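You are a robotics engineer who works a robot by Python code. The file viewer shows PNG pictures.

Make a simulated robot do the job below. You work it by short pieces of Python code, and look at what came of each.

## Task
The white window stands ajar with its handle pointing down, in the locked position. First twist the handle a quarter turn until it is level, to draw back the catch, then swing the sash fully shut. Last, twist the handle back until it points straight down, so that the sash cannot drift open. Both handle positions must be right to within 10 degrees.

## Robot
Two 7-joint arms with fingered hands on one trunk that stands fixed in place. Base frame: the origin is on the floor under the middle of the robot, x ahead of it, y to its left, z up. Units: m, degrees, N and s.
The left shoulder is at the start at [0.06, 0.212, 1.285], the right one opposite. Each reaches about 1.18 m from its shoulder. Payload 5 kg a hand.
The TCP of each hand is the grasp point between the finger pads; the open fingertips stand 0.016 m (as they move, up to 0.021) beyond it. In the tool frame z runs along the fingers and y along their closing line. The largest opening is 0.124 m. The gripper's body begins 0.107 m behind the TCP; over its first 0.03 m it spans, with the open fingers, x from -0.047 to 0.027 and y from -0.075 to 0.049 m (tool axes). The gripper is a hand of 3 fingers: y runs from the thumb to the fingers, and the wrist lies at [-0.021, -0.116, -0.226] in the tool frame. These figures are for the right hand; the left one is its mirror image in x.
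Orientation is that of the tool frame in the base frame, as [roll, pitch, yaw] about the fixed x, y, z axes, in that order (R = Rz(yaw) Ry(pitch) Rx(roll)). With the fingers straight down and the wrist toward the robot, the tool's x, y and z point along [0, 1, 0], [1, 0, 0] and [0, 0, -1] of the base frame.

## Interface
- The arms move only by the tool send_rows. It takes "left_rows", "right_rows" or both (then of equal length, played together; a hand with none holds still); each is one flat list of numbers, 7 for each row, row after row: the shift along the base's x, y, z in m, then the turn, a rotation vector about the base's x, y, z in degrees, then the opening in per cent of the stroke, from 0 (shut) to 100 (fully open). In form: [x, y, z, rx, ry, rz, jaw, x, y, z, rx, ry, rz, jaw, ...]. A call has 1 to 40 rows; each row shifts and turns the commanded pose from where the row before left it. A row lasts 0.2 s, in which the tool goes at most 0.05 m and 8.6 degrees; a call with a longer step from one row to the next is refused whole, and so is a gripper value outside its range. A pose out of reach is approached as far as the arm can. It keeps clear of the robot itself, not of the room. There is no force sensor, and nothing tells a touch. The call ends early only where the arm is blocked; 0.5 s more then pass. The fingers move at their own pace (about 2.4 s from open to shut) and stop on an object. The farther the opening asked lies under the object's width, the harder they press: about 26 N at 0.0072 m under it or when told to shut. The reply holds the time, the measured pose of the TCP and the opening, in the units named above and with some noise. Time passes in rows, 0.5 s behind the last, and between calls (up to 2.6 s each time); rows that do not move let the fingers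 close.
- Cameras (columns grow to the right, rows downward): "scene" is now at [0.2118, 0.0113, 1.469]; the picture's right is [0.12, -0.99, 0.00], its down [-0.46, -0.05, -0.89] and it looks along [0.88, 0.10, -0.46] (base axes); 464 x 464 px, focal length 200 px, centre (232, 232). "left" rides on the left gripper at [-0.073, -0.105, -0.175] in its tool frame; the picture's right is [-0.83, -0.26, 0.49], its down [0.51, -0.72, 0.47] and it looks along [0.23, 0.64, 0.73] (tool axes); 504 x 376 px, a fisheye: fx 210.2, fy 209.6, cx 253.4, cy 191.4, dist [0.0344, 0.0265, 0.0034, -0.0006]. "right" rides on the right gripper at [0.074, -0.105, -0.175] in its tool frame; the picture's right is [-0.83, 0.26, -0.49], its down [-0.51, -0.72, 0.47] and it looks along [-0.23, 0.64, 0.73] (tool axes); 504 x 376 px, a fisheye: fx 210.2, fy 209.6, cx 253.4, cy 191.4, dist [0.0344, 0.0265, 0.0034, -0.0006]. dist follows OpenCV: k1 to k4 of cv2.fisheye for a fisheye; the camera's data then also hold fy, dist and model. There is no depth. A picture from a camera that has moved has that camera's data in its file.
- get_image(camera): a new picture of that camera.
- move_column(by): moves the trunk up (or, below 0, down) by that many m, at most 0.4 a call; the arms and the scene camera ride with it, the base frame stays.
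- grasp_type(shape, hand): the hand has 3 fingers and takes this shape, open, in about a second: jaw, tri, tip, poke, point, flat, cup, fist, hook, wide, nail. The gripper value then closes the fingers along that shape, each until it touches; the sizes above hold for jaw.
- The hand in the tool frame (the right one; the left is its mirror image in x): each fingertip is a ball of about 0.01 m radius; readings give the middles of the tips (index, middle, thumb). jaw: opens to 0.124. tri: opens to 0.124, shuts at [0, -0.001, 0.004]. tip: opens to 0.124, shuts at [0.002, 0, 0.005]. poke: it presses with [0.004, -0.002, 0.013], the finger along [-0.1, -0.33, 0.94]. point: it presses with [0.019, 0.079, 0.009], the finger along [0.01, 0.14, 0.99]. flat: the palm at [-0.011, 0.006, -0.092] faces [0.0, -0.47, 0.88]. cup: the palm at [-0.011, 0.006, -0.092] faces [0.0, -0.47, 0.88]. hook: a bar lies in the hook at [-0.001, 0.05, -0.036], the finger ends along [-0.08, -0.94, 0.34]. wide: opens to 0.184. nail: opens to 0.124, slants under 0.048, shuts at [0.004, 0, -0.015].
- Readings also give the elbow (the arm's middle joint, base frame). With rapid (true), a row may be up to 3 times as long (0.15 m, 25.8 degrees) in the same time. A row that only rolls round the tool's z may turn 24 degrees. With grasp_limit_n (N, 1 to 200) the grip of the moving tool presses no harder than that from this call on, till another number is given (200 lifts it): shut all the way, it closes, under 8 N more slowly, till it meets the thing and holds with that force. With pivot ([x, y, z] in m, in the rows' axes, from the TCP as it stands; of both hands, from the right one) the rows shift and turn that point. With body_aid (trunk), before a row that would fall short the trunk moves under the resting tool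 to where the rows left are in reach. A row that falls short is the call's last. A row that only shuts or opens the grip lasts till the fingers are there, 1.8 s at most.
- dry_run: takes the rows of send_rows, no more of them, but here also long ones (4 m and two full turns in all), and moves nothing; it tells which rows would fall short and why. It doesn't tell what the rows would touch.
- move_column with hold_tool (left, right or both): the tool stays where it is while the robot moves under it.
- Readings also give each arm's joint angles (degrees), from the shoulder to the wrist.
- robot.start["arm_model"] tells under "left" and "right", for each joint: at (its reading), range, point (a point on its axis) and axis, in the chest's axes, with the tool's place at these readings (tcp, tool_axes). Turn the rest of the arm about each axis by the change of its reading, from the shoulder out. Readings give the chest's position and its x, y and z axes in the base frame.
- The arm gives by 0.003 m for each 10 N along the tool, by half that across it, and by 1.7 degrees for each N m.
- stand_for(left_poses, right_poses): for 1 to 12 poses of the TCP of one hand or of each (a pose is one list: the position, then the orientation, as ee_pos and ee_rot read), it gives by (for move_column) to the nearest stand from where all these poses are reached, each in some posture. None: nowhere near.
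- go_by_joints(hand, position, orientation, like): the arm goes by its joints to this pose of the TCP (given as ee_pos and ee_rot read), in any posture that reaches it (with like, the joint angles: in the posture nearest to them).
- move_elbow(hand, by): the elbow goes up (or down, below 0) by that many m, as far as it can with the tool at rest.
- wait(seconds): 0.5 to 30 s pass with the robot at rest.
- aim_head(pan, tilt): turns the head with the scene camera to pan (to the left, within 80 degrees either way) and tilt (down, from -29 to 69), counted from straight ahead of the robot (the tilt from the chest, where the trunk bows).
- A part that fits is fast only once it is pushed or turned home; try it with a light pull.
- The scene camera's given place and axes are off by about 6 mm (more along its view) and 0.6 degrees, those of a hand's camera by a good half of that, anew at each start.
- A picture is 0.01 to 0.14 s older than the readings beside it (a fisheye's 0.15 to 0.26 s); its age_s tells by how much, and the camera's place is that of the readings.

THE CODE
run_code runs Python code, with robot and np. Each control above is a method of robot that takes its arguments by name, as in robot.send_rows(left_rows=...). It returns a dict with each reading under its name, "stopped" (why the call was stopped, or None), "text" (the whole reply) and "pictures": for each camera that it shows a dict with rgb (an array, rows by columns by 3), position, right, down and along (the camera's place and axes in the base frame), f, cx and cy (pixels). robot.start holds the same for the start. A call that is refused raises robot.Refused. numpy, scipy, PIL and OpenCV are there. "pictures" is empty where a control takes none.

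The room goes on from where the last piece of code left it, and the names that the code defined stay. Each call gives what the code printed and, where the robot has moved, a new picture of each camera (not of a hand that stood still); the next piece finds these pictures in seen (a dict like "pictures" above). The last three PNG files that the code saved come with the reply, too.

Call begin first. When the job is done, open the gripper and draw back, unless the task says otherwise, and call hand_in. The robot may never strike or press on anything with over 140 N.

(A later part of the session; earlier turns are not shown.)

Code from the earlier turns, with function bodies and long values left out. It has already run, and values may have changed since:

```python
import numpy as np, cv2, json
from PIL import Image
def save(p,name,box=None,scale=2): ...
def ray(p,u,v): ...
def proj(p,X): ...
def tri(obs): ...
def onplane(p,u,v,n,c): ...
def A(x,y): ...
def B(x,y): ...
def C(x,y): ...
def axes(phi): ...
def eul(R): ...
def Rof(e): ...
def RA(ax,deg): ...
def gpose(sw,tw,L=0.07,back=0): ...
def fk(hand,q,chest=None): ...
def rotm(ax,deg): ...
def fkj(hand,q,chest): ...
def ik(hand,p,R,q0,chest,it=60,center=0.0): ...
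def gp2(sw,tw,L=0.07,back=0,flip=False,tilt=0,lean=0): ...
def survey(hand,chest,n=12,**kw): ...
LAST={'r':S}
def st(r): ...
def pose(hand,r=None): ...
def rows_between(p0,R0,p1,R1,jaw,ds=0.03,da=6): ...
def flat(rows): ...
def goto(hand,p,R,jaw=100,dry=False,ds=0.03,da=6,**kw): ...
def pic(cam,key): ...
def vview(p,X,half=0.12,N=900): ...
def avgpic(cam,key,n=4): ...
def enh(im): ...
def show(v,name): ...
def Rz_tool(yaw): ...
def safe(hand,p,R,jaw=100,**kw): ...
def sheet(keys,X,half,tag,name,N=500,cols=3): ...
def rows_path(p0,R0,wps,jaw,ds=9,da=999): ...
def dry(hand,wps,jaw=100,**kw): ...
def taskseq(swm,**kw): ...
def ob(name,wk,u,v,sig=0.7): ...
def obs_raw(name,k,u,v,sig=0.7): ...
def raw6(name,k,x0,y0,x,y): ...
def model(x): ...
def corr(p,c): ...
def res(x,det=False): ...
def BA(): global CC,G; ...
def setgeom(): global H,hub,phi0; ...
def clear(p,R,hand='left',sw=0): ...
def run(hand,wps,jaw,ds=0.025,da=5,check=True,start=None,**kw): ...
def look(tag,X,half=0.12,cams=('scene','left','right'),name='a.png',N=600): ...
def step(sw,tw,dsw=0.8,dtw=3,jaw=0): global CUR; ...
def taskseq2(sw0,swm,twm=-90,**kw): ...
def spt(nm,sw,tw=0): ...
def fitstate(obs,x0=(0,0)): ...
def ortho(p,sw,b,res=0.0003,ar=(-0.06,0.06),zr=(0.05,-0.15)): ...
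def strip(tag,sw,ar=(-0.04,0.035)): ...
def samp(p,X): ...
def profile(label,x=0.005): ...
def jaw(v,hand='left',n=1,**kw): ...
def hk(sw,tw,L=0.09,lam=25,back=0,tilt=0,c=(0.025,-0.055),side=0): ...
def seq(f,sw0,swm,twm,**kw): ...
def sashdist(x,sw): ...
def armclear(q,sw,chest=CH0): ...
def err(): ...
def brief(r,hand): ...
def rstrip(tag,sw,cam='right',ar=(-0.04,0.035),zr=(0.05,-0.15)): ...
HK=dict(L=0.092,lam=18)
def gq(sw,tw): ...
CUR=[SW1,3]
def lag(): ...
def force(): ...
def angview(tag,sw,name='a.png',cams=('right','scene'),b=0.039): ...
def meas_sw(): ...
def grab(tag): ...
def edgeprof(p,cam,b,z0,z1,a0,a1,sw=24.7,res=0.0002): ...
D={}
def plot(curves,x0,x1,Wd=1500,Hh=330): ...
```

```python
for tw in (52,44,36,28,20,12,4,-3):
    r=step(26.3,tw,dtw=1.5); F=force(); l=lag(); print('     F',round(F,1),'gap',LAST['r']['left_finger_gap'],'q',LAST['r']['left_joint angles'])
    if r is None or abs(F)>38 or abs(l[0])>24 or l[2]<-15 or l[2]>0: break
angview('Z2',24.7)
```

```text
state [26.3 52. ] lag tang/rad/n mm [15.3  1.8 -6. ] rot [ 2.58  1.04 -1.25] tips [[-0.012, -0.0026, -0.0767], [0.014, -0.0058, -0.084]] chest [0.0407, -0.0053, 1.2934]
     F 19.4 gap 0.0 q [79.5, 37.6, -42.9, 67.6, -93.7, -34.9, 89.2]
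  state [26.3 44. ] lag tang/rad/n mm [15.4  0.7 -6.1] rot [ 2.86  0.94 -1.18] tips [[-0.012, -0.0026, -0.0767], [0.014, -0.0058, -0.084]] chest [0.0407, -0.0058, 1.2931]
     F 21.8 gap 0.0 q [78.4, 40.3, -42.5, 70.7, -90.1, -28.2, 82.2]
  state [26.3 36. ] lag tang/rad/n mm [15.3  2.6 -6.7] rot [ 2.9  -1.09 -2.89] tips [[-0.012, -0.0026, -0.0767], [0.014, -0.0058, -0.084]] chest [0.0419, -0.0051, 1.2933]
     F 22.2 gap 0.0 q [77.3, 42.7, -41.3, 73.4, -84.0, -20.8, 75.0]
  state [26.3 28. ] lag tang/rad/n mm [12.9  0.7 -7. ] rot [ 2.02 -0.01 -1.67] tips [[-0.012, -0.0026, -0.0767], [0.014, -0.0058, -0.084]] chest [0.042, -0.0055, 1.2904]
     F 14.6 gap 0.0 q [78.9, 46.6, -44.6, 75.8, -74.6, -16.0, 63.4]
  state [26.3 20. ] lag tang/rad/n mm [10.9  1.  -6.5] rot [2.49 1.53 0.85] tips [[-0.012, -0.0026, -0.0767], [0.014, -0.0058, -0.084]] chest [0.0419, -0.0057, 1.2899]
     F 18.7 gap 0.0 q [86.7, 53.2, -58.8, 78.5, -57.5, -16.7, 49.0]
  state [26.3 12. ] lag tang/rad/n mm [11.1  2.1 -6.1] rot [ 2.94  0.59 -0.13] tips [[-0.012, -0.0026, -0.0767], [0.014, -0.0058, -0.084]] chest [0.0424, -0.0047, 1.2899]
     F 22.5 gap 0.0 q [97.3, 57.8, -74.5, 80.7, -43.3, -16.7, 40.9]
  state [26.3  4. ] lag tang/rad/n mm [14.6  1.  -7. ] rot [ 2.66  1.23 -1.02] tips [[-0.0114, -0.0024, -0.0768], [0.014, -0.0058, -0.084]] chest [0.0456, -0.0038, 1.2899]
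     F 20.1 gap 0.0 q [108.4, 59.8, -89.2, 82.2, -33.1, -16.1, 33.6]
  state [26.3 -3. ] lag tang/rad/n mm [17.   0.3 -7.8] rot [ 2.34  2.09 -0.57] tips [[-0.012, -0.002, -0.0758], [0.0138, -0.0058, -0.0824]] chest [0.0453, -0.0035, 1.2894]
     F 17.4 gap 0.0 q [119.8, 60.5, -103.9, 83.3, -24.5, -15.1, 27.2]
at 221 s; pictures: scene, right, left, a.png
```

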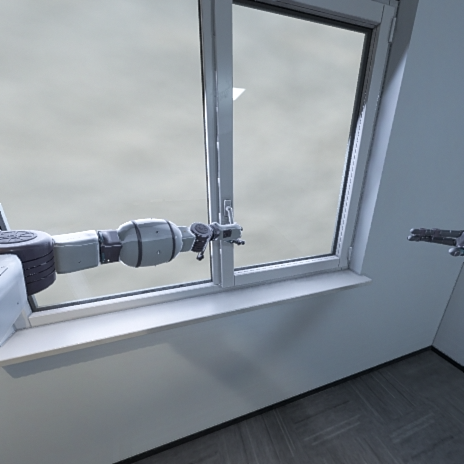

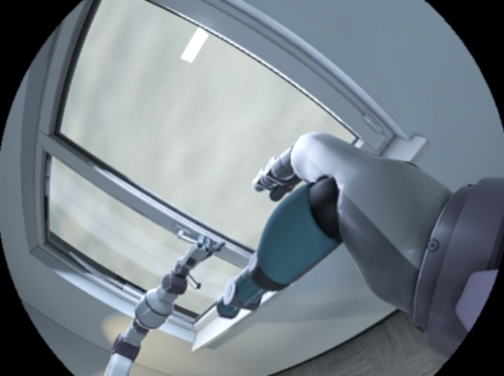

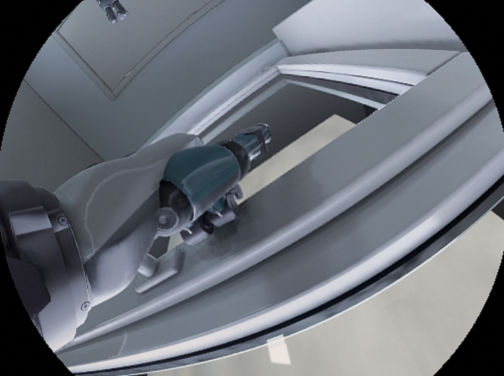

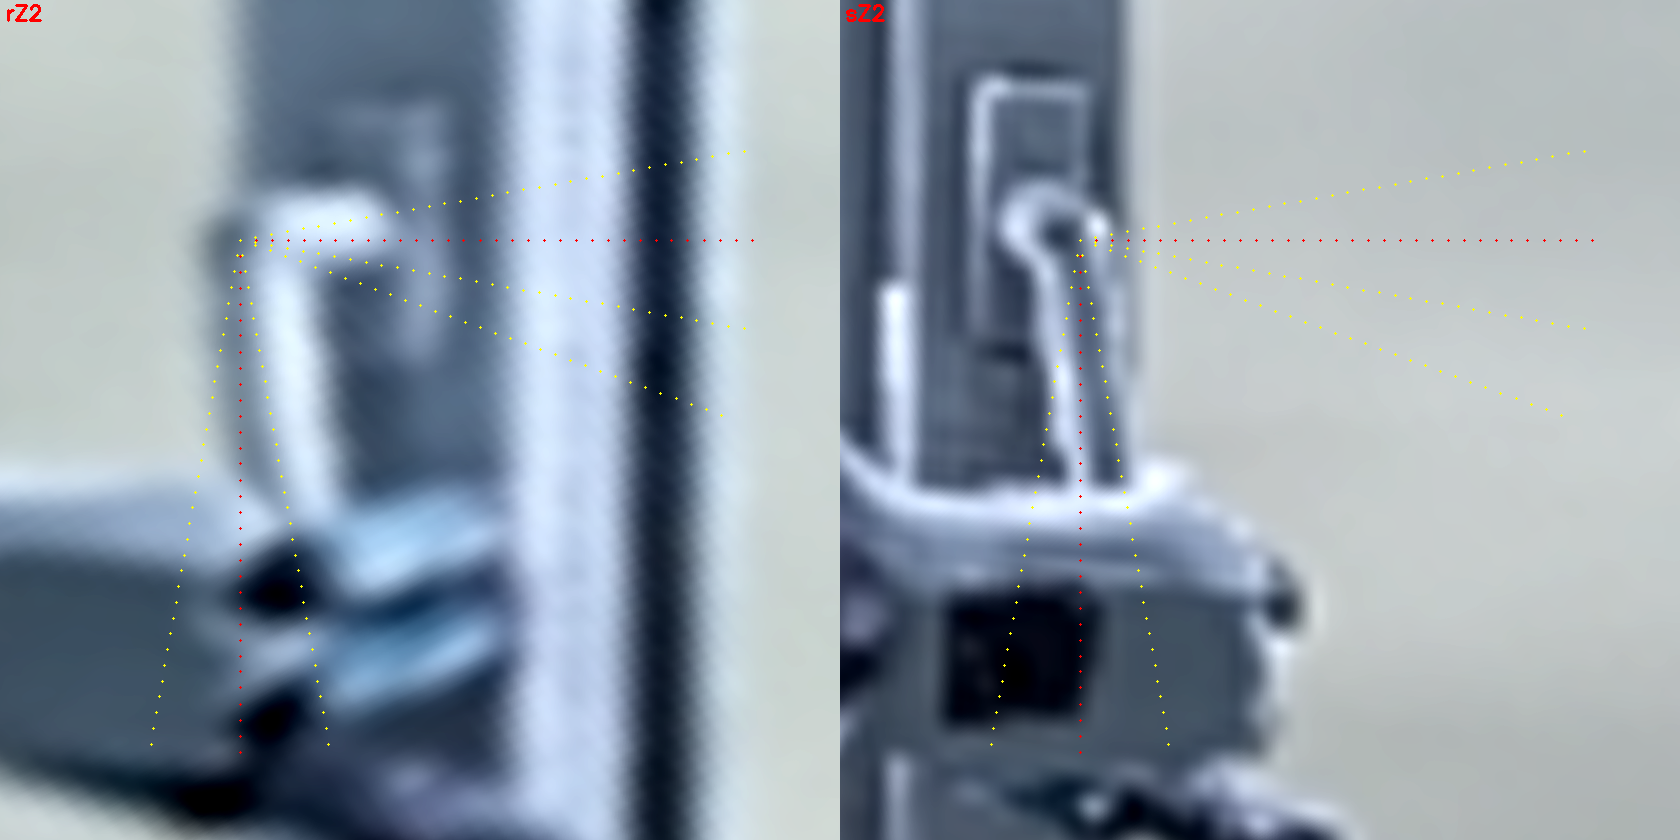

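```python
for tw in (-7,-10,-12):
    r=step(26.3,tw,dtw=1.0); F=force(); l=lag(); print('     F',round(F,1),'q',LAST['r']['left_joint angles'],'elbow',LAST['r']['left_elbow'])
    if r is None or abs(F)>30 or abs(l[0])>22: break
angview('Z3',24.7)
```

```text
state [26.3 -7. ] lag tang/rad/n mm [15.7  2.6 -8.4] rot [ 2.31  2.05 -0.3 ] tips [[-0.012, -0.002, -0.0758], [0.0138, -0.0058, -0.0824]] chest [0.0456, -0.0034, 1.2894]
     F 17.1 q [127.2, 60.2, -113.4, 83.9, -19.3, -14.2, 24.1] elbow [0.3219, 0.6102, 1.3322]
  state [ 26.3 -10. ] lag tang/rad/n mm [16.7  1.2 -9.3] rot [ 2.54  1.9  -0.53] tips [[-0.012, -0.002, -0.0758], [0.0138, -0.0058, -0.0824]] chest [0.0463, -0.0025, 1.2909]
     F 19.1 q [132.8, 59.2, -120.8, 84.3, -15.5, -14.0, 22.4] elbow [0.3213, 0.607, 1.3555]
  state [ 26.3 -12. ] lag tang/rad/n mm [18.2  0.8 -9.3] rot [ 2.95  1.84 -0.82] tips [[-0.012, -0.002, -0.0758], [0.0138, -0.0058, -0.0824]] chest [0.0454, -0.0048, 1.2903]
     F 22.6 q [136.2, 58.4, -125.5, 84.6, -13.1, -14.2, 21.5] elbow [0.3207, 0.6026, 1.3705]
at 225 s; pictures: scene, left, a.png
```

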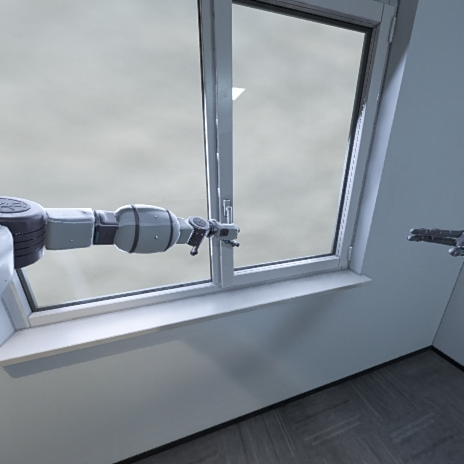

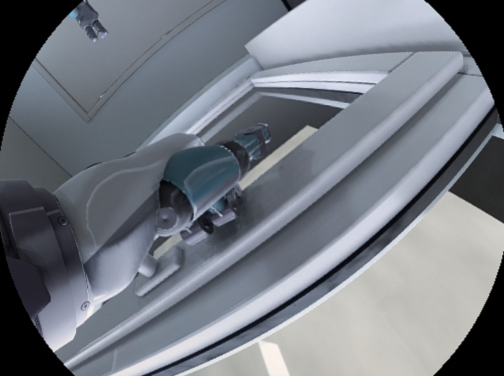

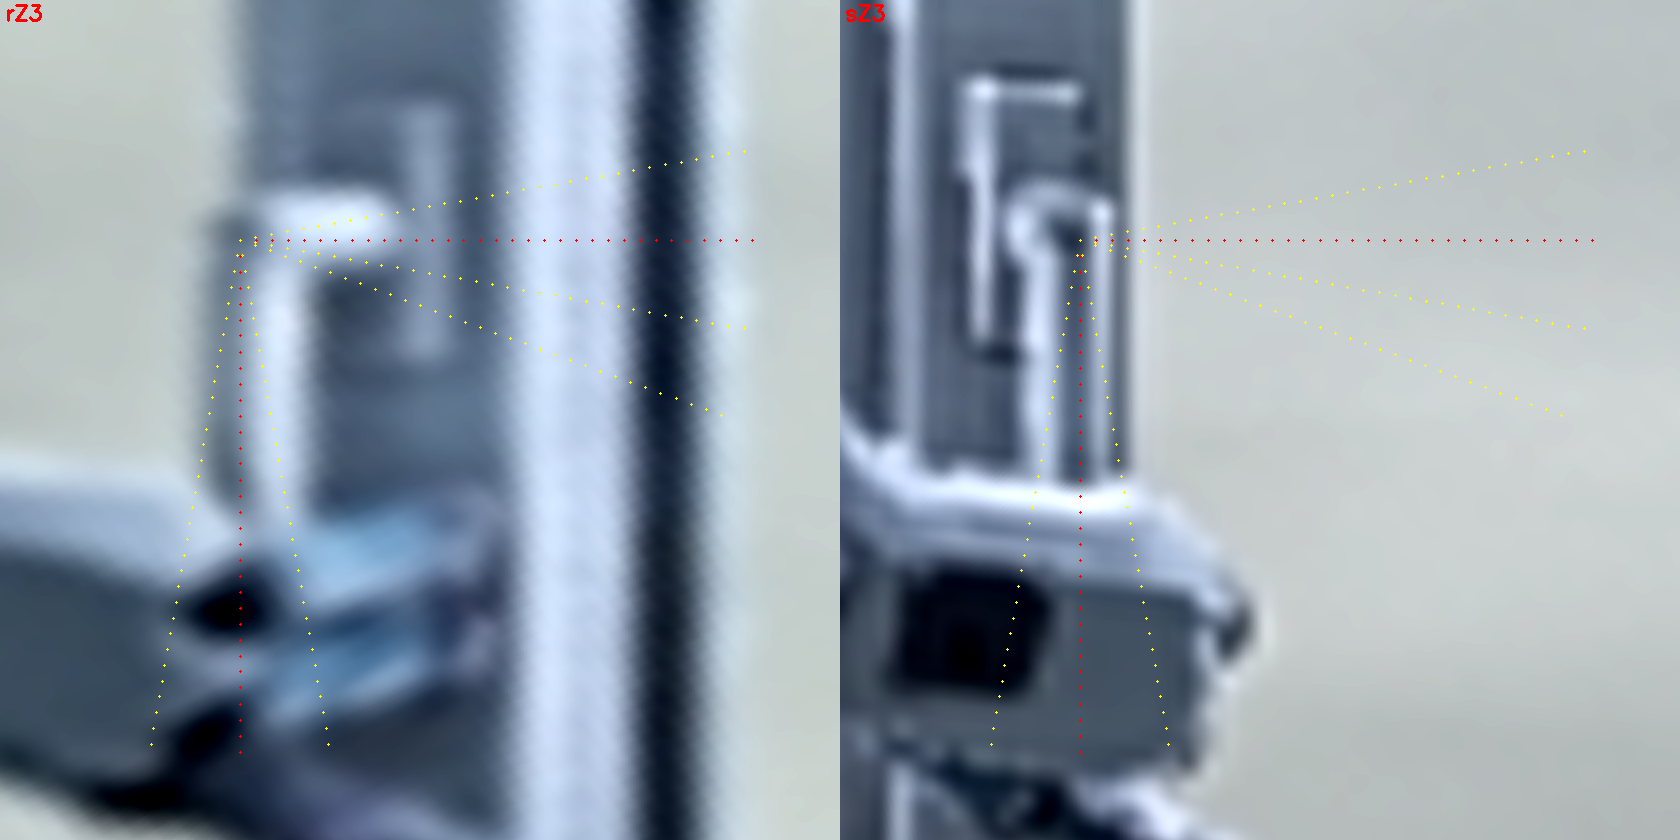

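```python
step(26.0,-1.5,dtw=1.5,dsw=0.2)
step(25.3,-1.5,dsw=0.2); D2={'push':grab('z1')}
step(24.3,-1.5,dsw=0.2); print(meas_sw()); D2['pull']=grab('z2')
Image.fromarray(np.vstack([plot([edgeprof(d['right'],'right',-0.007,1.45,1.7,0.55,0.95) for d in D2.values()]+[edgeprof(D['26.9']['right'],'right',-0.007,1.45,1.7,0.55,0.95)],.55,.95),
  plot([edgeprof(d['right'],'right',-0.007,1.2,1.6,-0.1,0.15) for d in D2.values()]+[edgeprof(D['26.9']['right'],'right',-0.007,1.2,1.6,-0.1,0.15)],-.1,.15)])).save('a.png')
ims=[enh(vview(corr(d['left'],CC['left']),spt('sc',24.7)+[0,0,0.25],0.08,700)['rgb']) for d in D2.values()]
Image.fromarray(np.hstack(ims)).save('b.png')
```

```text
state [26.  -1.5] lag tang/rad/n mm [ 0.6  3.  -4.5] rot [0.21 1.05 1.62] tips [[-0.0103, -0.0022, -0.0781], [0.014, -0.0046, -0.083]] chest [0.0419, -0.0005, 1.2905]
  state [25.3 -1.5] lag tang/rad/n mm [1.  2.5 3.9] rot [0.21 1.4  1.1 ] tips [[-0.0103, -0.0022, -0.0781], [0.014, -0.0046, -0.083]] chest [0.0426, 0.0011, 1.29]
  state [24.3 -1.5] lag tang/rad/n mm [-0.9  3.1 12.7] rot [0.7  0.82 0.44] tips [[-0.0111, -0.0044, -0.0768], [0.0142, -0.0038, -0.0817]] chest [0.0472, 0.0009, 1.2902]
25.28552223385111
at 231 s; pictures: scene, right, left, a.png, b.png
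```

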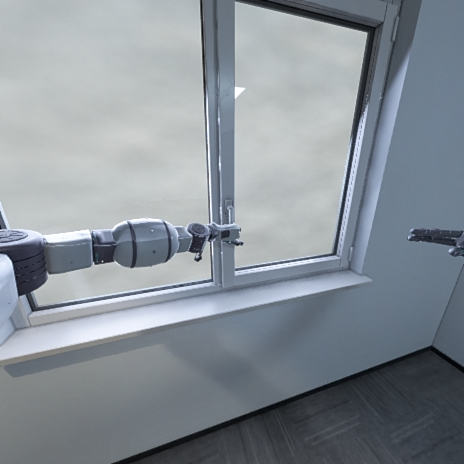

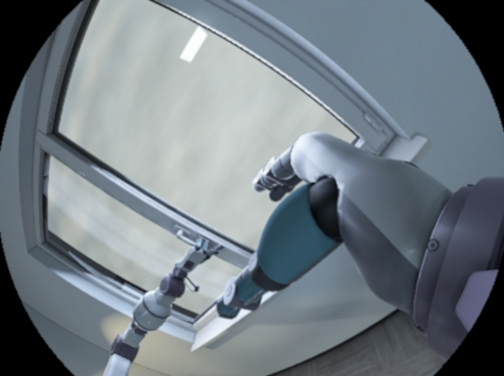

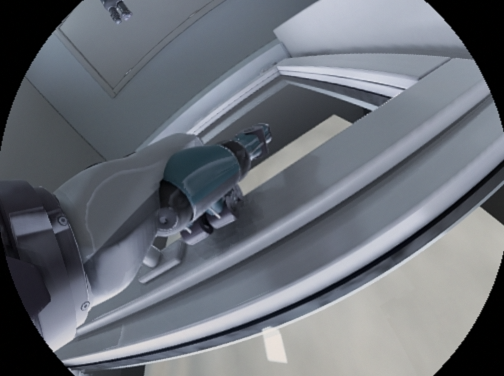

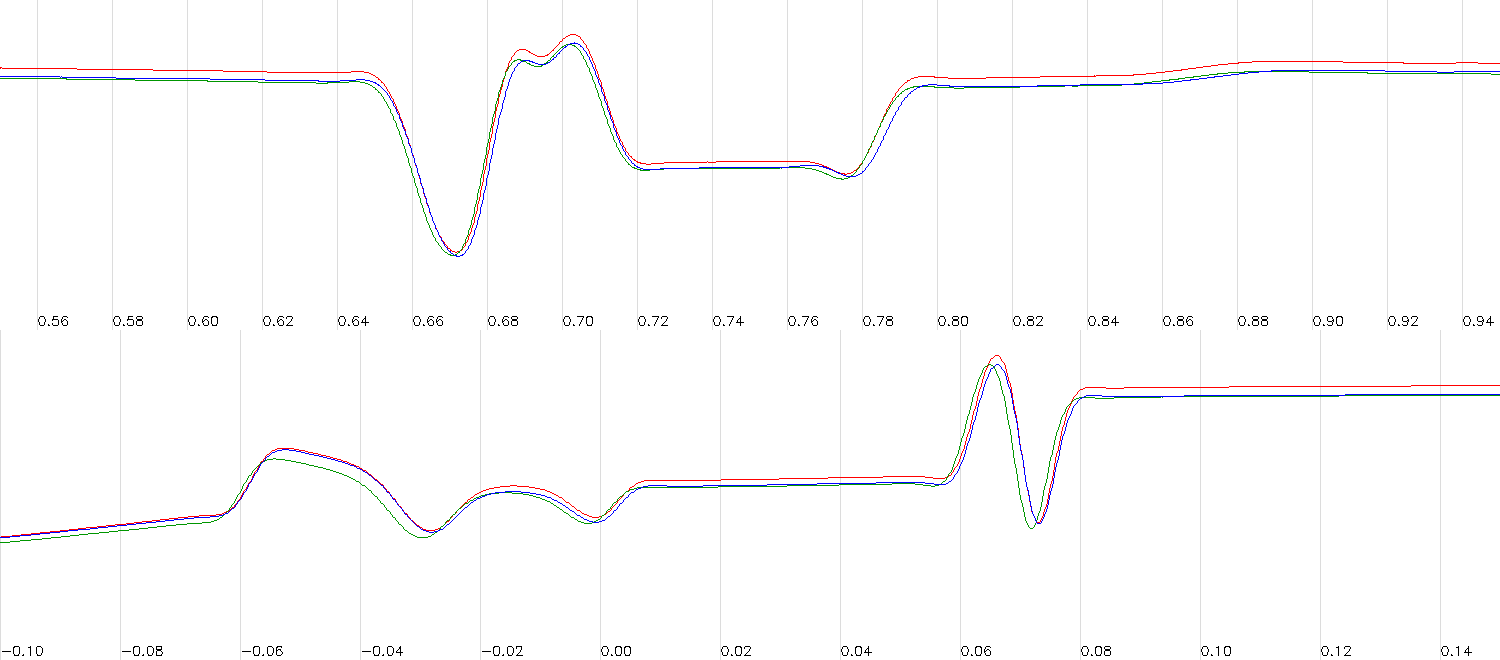

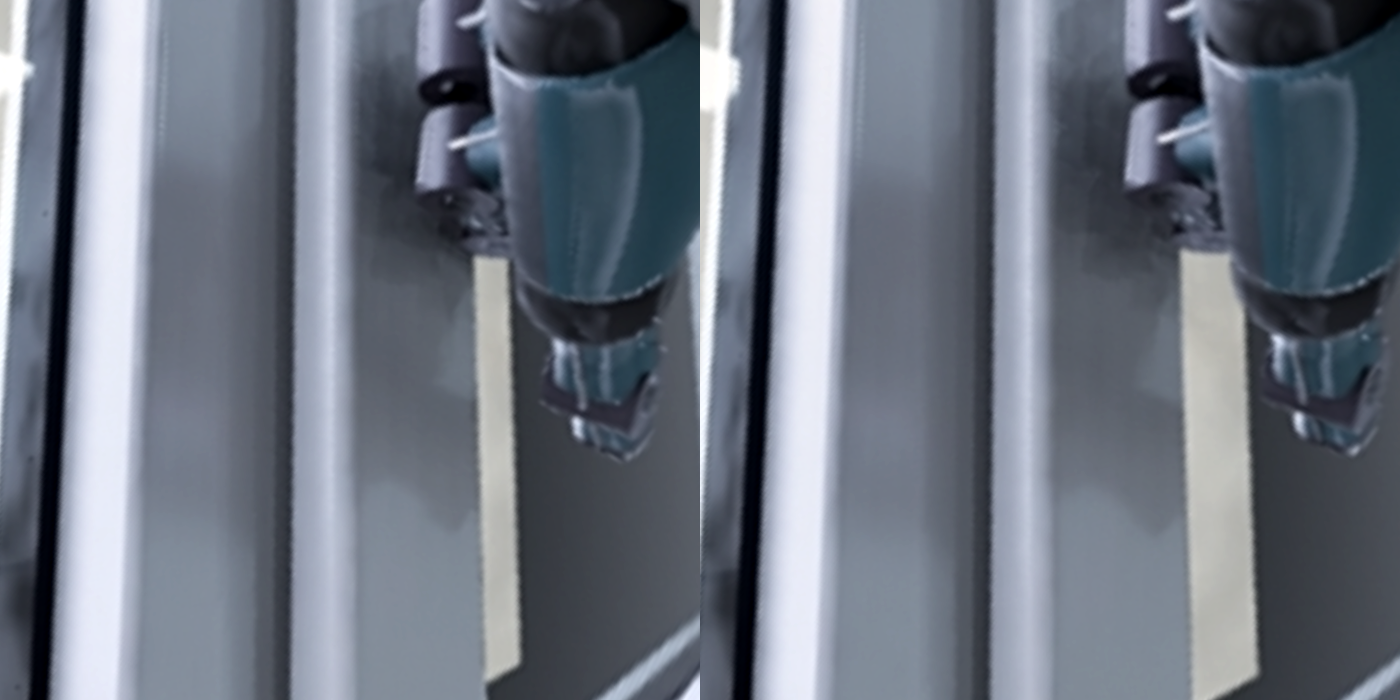

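```python
step(25.1,-1,dsw=0.2)
SWC=24.8
prev=gq(*CUR)
for c,j in [((0.017,-0.066),12),((0.023,-0.059),28),((0.027,-0.054),50),((0.027,-0.052),75)]:
    nxt=hk(SWC,0,c=c,**HK)
    r=run('left',[nxt],j,ds=0.003,start=prev); prev=nxt
    p,R=pose('left'); print(j,r['left_finger_gap'],r['left_fingertips'][:2],'err',np.round(nxt[1].T@(p-nxt[0])*1000,1))
r=jaw(100); p,R=pose('left'); print(r['left_finger_gap'],r['left_fingertips'],np.round(nxt[1].T@(p-nxt[0])*1000,1))
look('Y',gp2(SWC,0,L=0.05)[0],name='b.png')
```

```text
state [25.1 -1. ] lag tang/rad/n mm [-0.5  2.3  4.1] rot [0.3  1.25 0.81] tips [[-0.0121, -0.0041, -0.078], [0.0142, -0.0038, -0.0817]] chest [0.0447, 0.0004, 1.2895]
12 0.0091 [[-0.0103, 0.0051, -0.0532], [0.0138, 0.0078, -0.05]] err [ 3.7 -4.3  1.3]
28 0.0114 [[-0.0103, 0.009, -0.0507], [0.0136, 0.0087, -0.0471]] err [ 1.9 -3.9  3.6]
50 0.021 [[-0.0098, 0.0169, -0.0365], [0.0142, 0.0158, -0.0337]] err [-0.7 -0.9  2.4]
75 0.0304 [[-0.0112, 0.0266, -0.0276], [0.014, 0.0279, -0.0223]] err [-0.8 -0.8  1.1]
0.0395 [[-0.0115, 0.0404, -0.0203], [0.0143, 0.0464, -0.0122], [-0.0617, 0.0588, -0.0517]] [-0.8 -0.8  1.3]
at 238 s; pictures: scene, right, left, b.png
```

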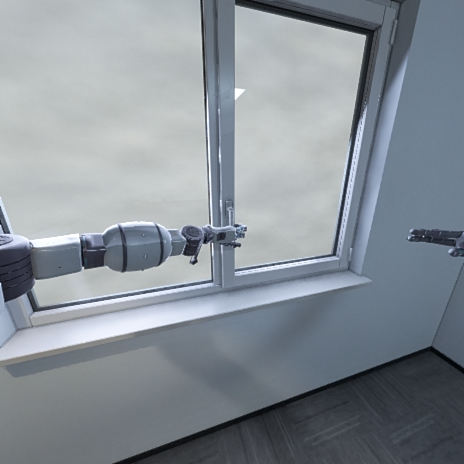

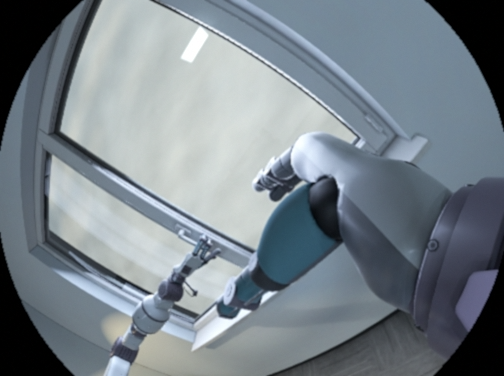

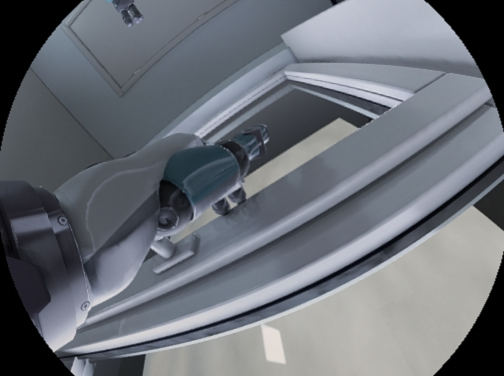

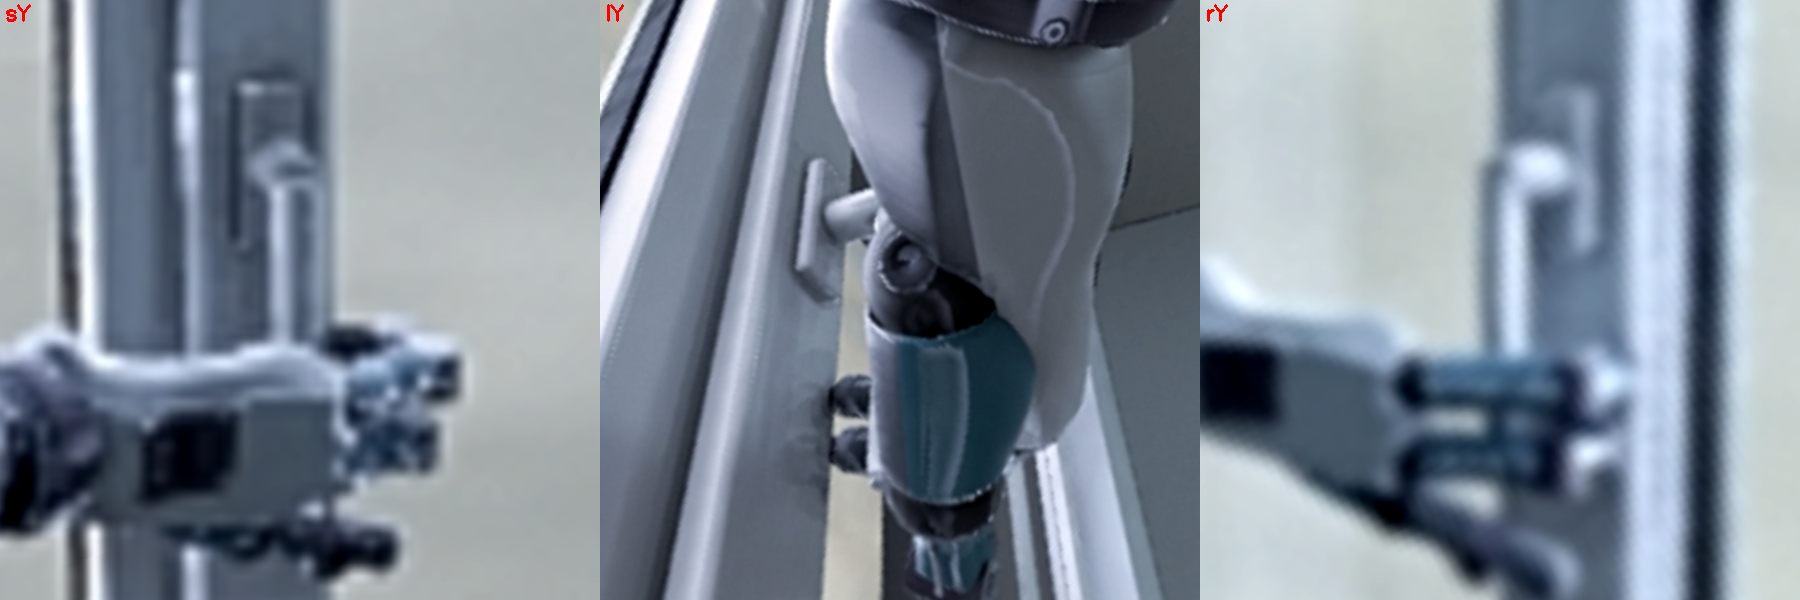

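```python
wps=[hk(SWC,0,back=0.012,side=0.014,**HK),hk(SWC,0,back=0.08,side=0.018,**HK)]
r=run('left',wps,100,ds=0.008,start=prev)
st(robot.wait(seconds=0.5))
look('F1',gp2(SWC,0,L=0.05)[0],name='b.png')
p,R=hk(SWC,0,back=0.17,side=0.05,**HK); p=p+[0,0,-0.12]
r=run('left',[(p,R)],100)
st(robot.wait(seconds=3)); print(LAST['r']['left_ee_pos'],LAST['r']['left_joint angles'],LAST['r']['right_ee_pos'])
angview('F2',SWC)
```

```text
[0.8834, 0.3306, 1.1077] [111.1, 61.1, -107.9, 107.3, -28.7, -41.2, 28.2] [0.9495, -0.2011, 1.2803]
at 246 s; pictures: scene, left, b.png, a.png
```

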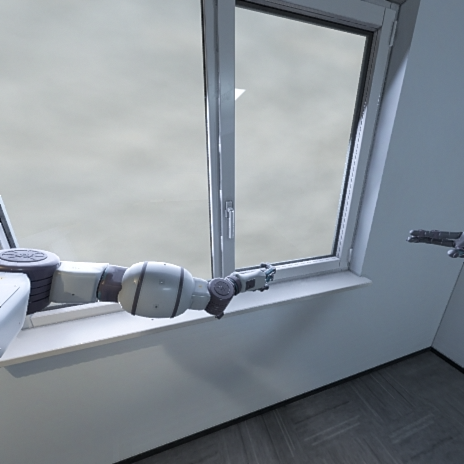

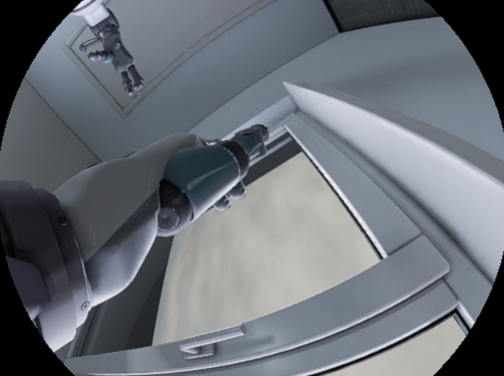

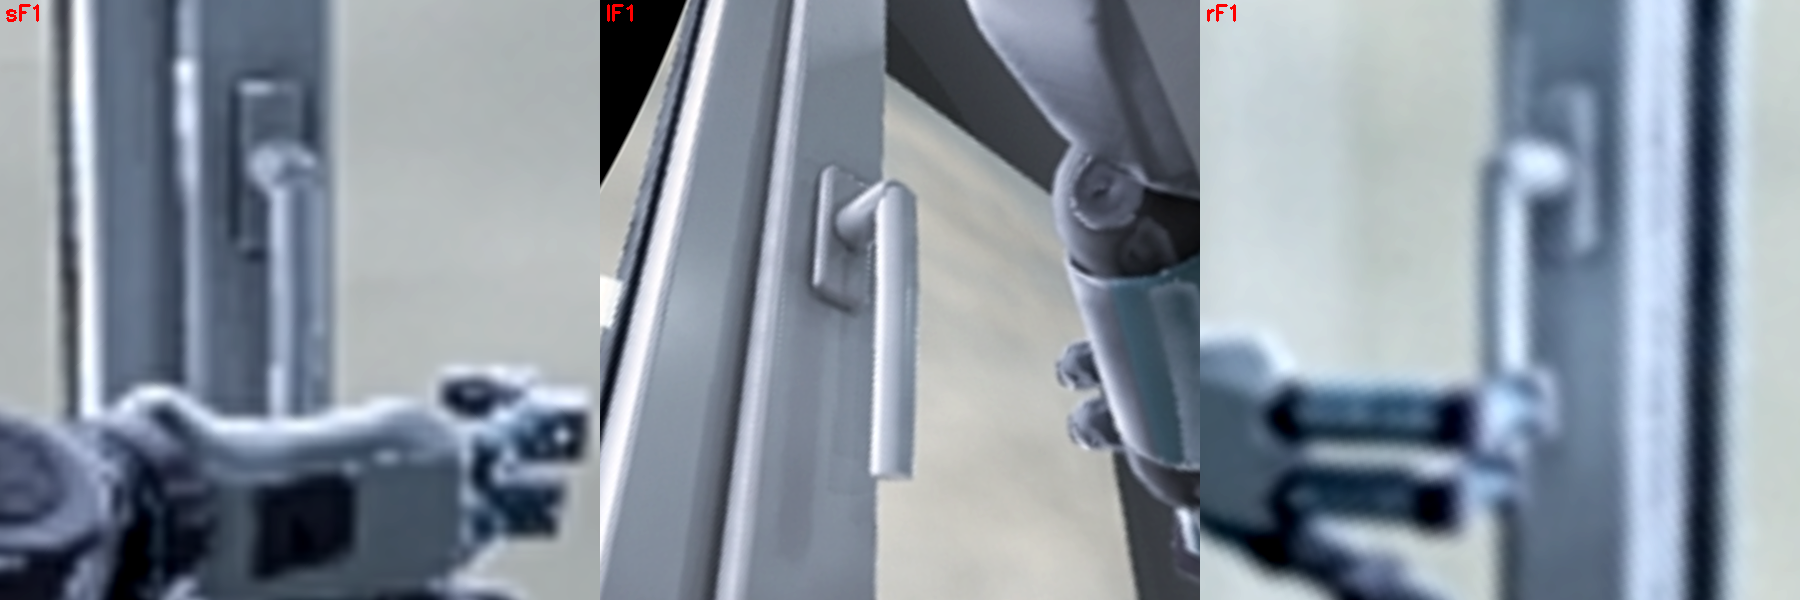

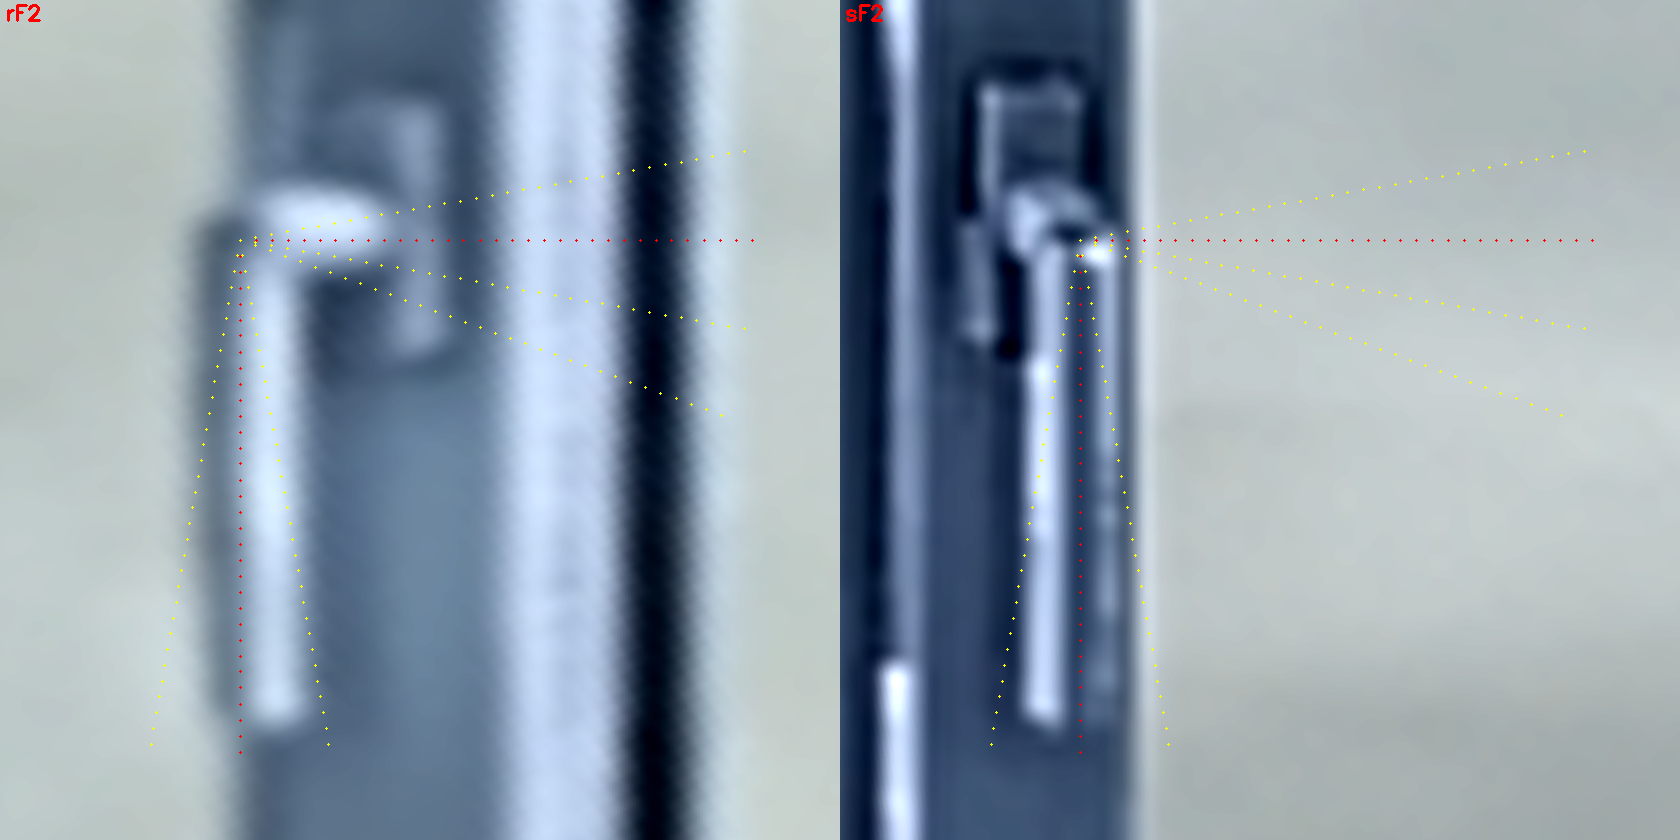

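```python
p,R=pose('left'); s,n=axes(G['phw'])
r=run('left',[(p-0.08*n-0.02*s+[0,0,-0.03],R)],100)
st(robot.wait(seconds=2)); print(LAST['r']['left_ee_pos'],LAST['r']['left_finger_gap'],LAST['r']['right_finger_gap'])
save(avgpic('scene','sEnd',3),'a.png',None,2)
```

```text
[0.8395, 0.2588, 1.0787] 0.0395 0.1238
at 249 s; pictures: scene, left, a.png
```

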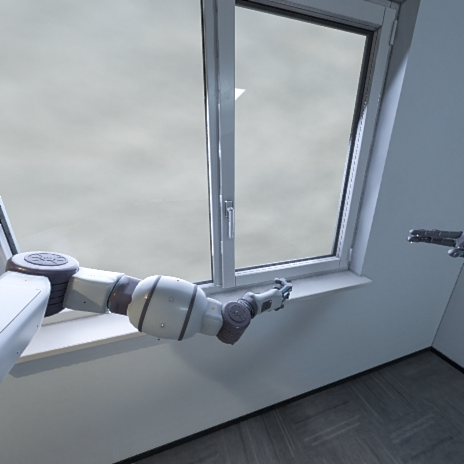

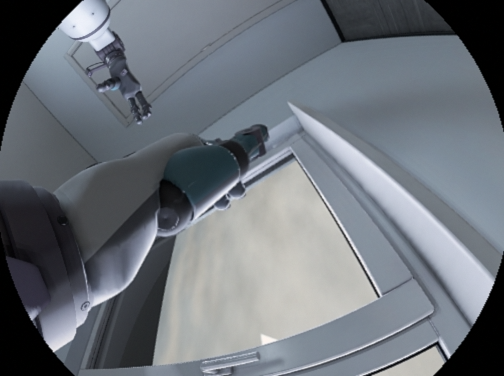

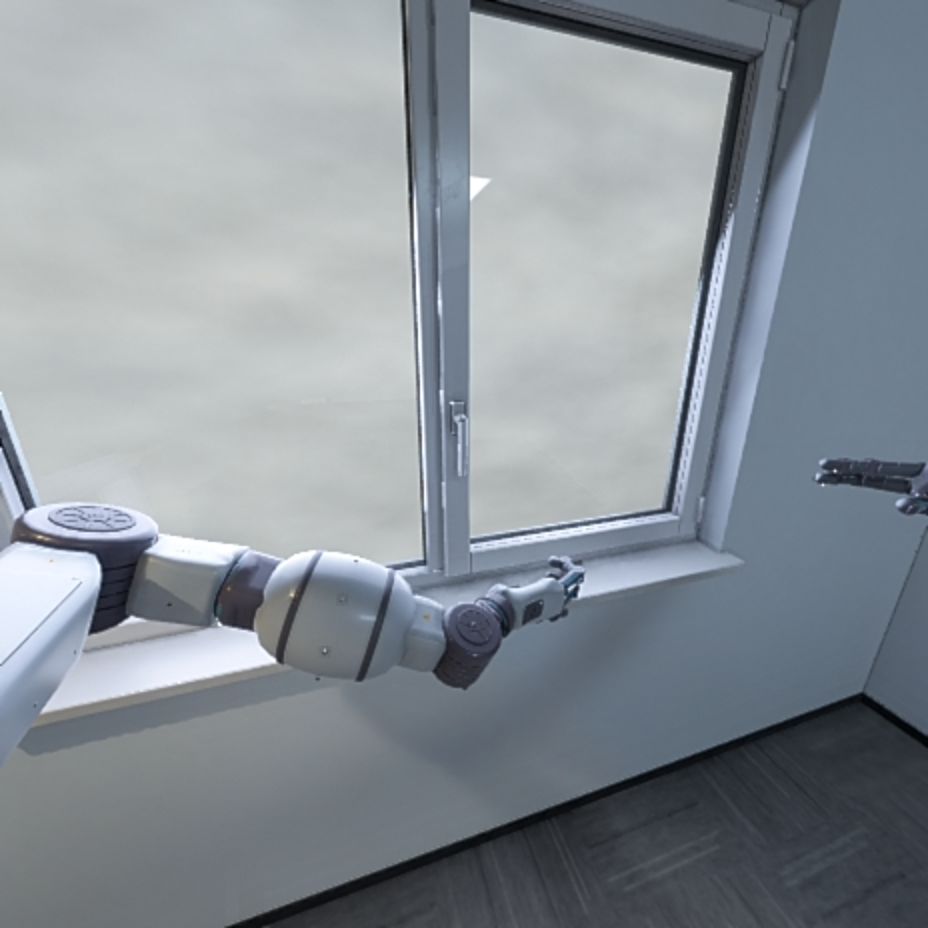

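Request:
hand_in()

```text
Handed in.
```

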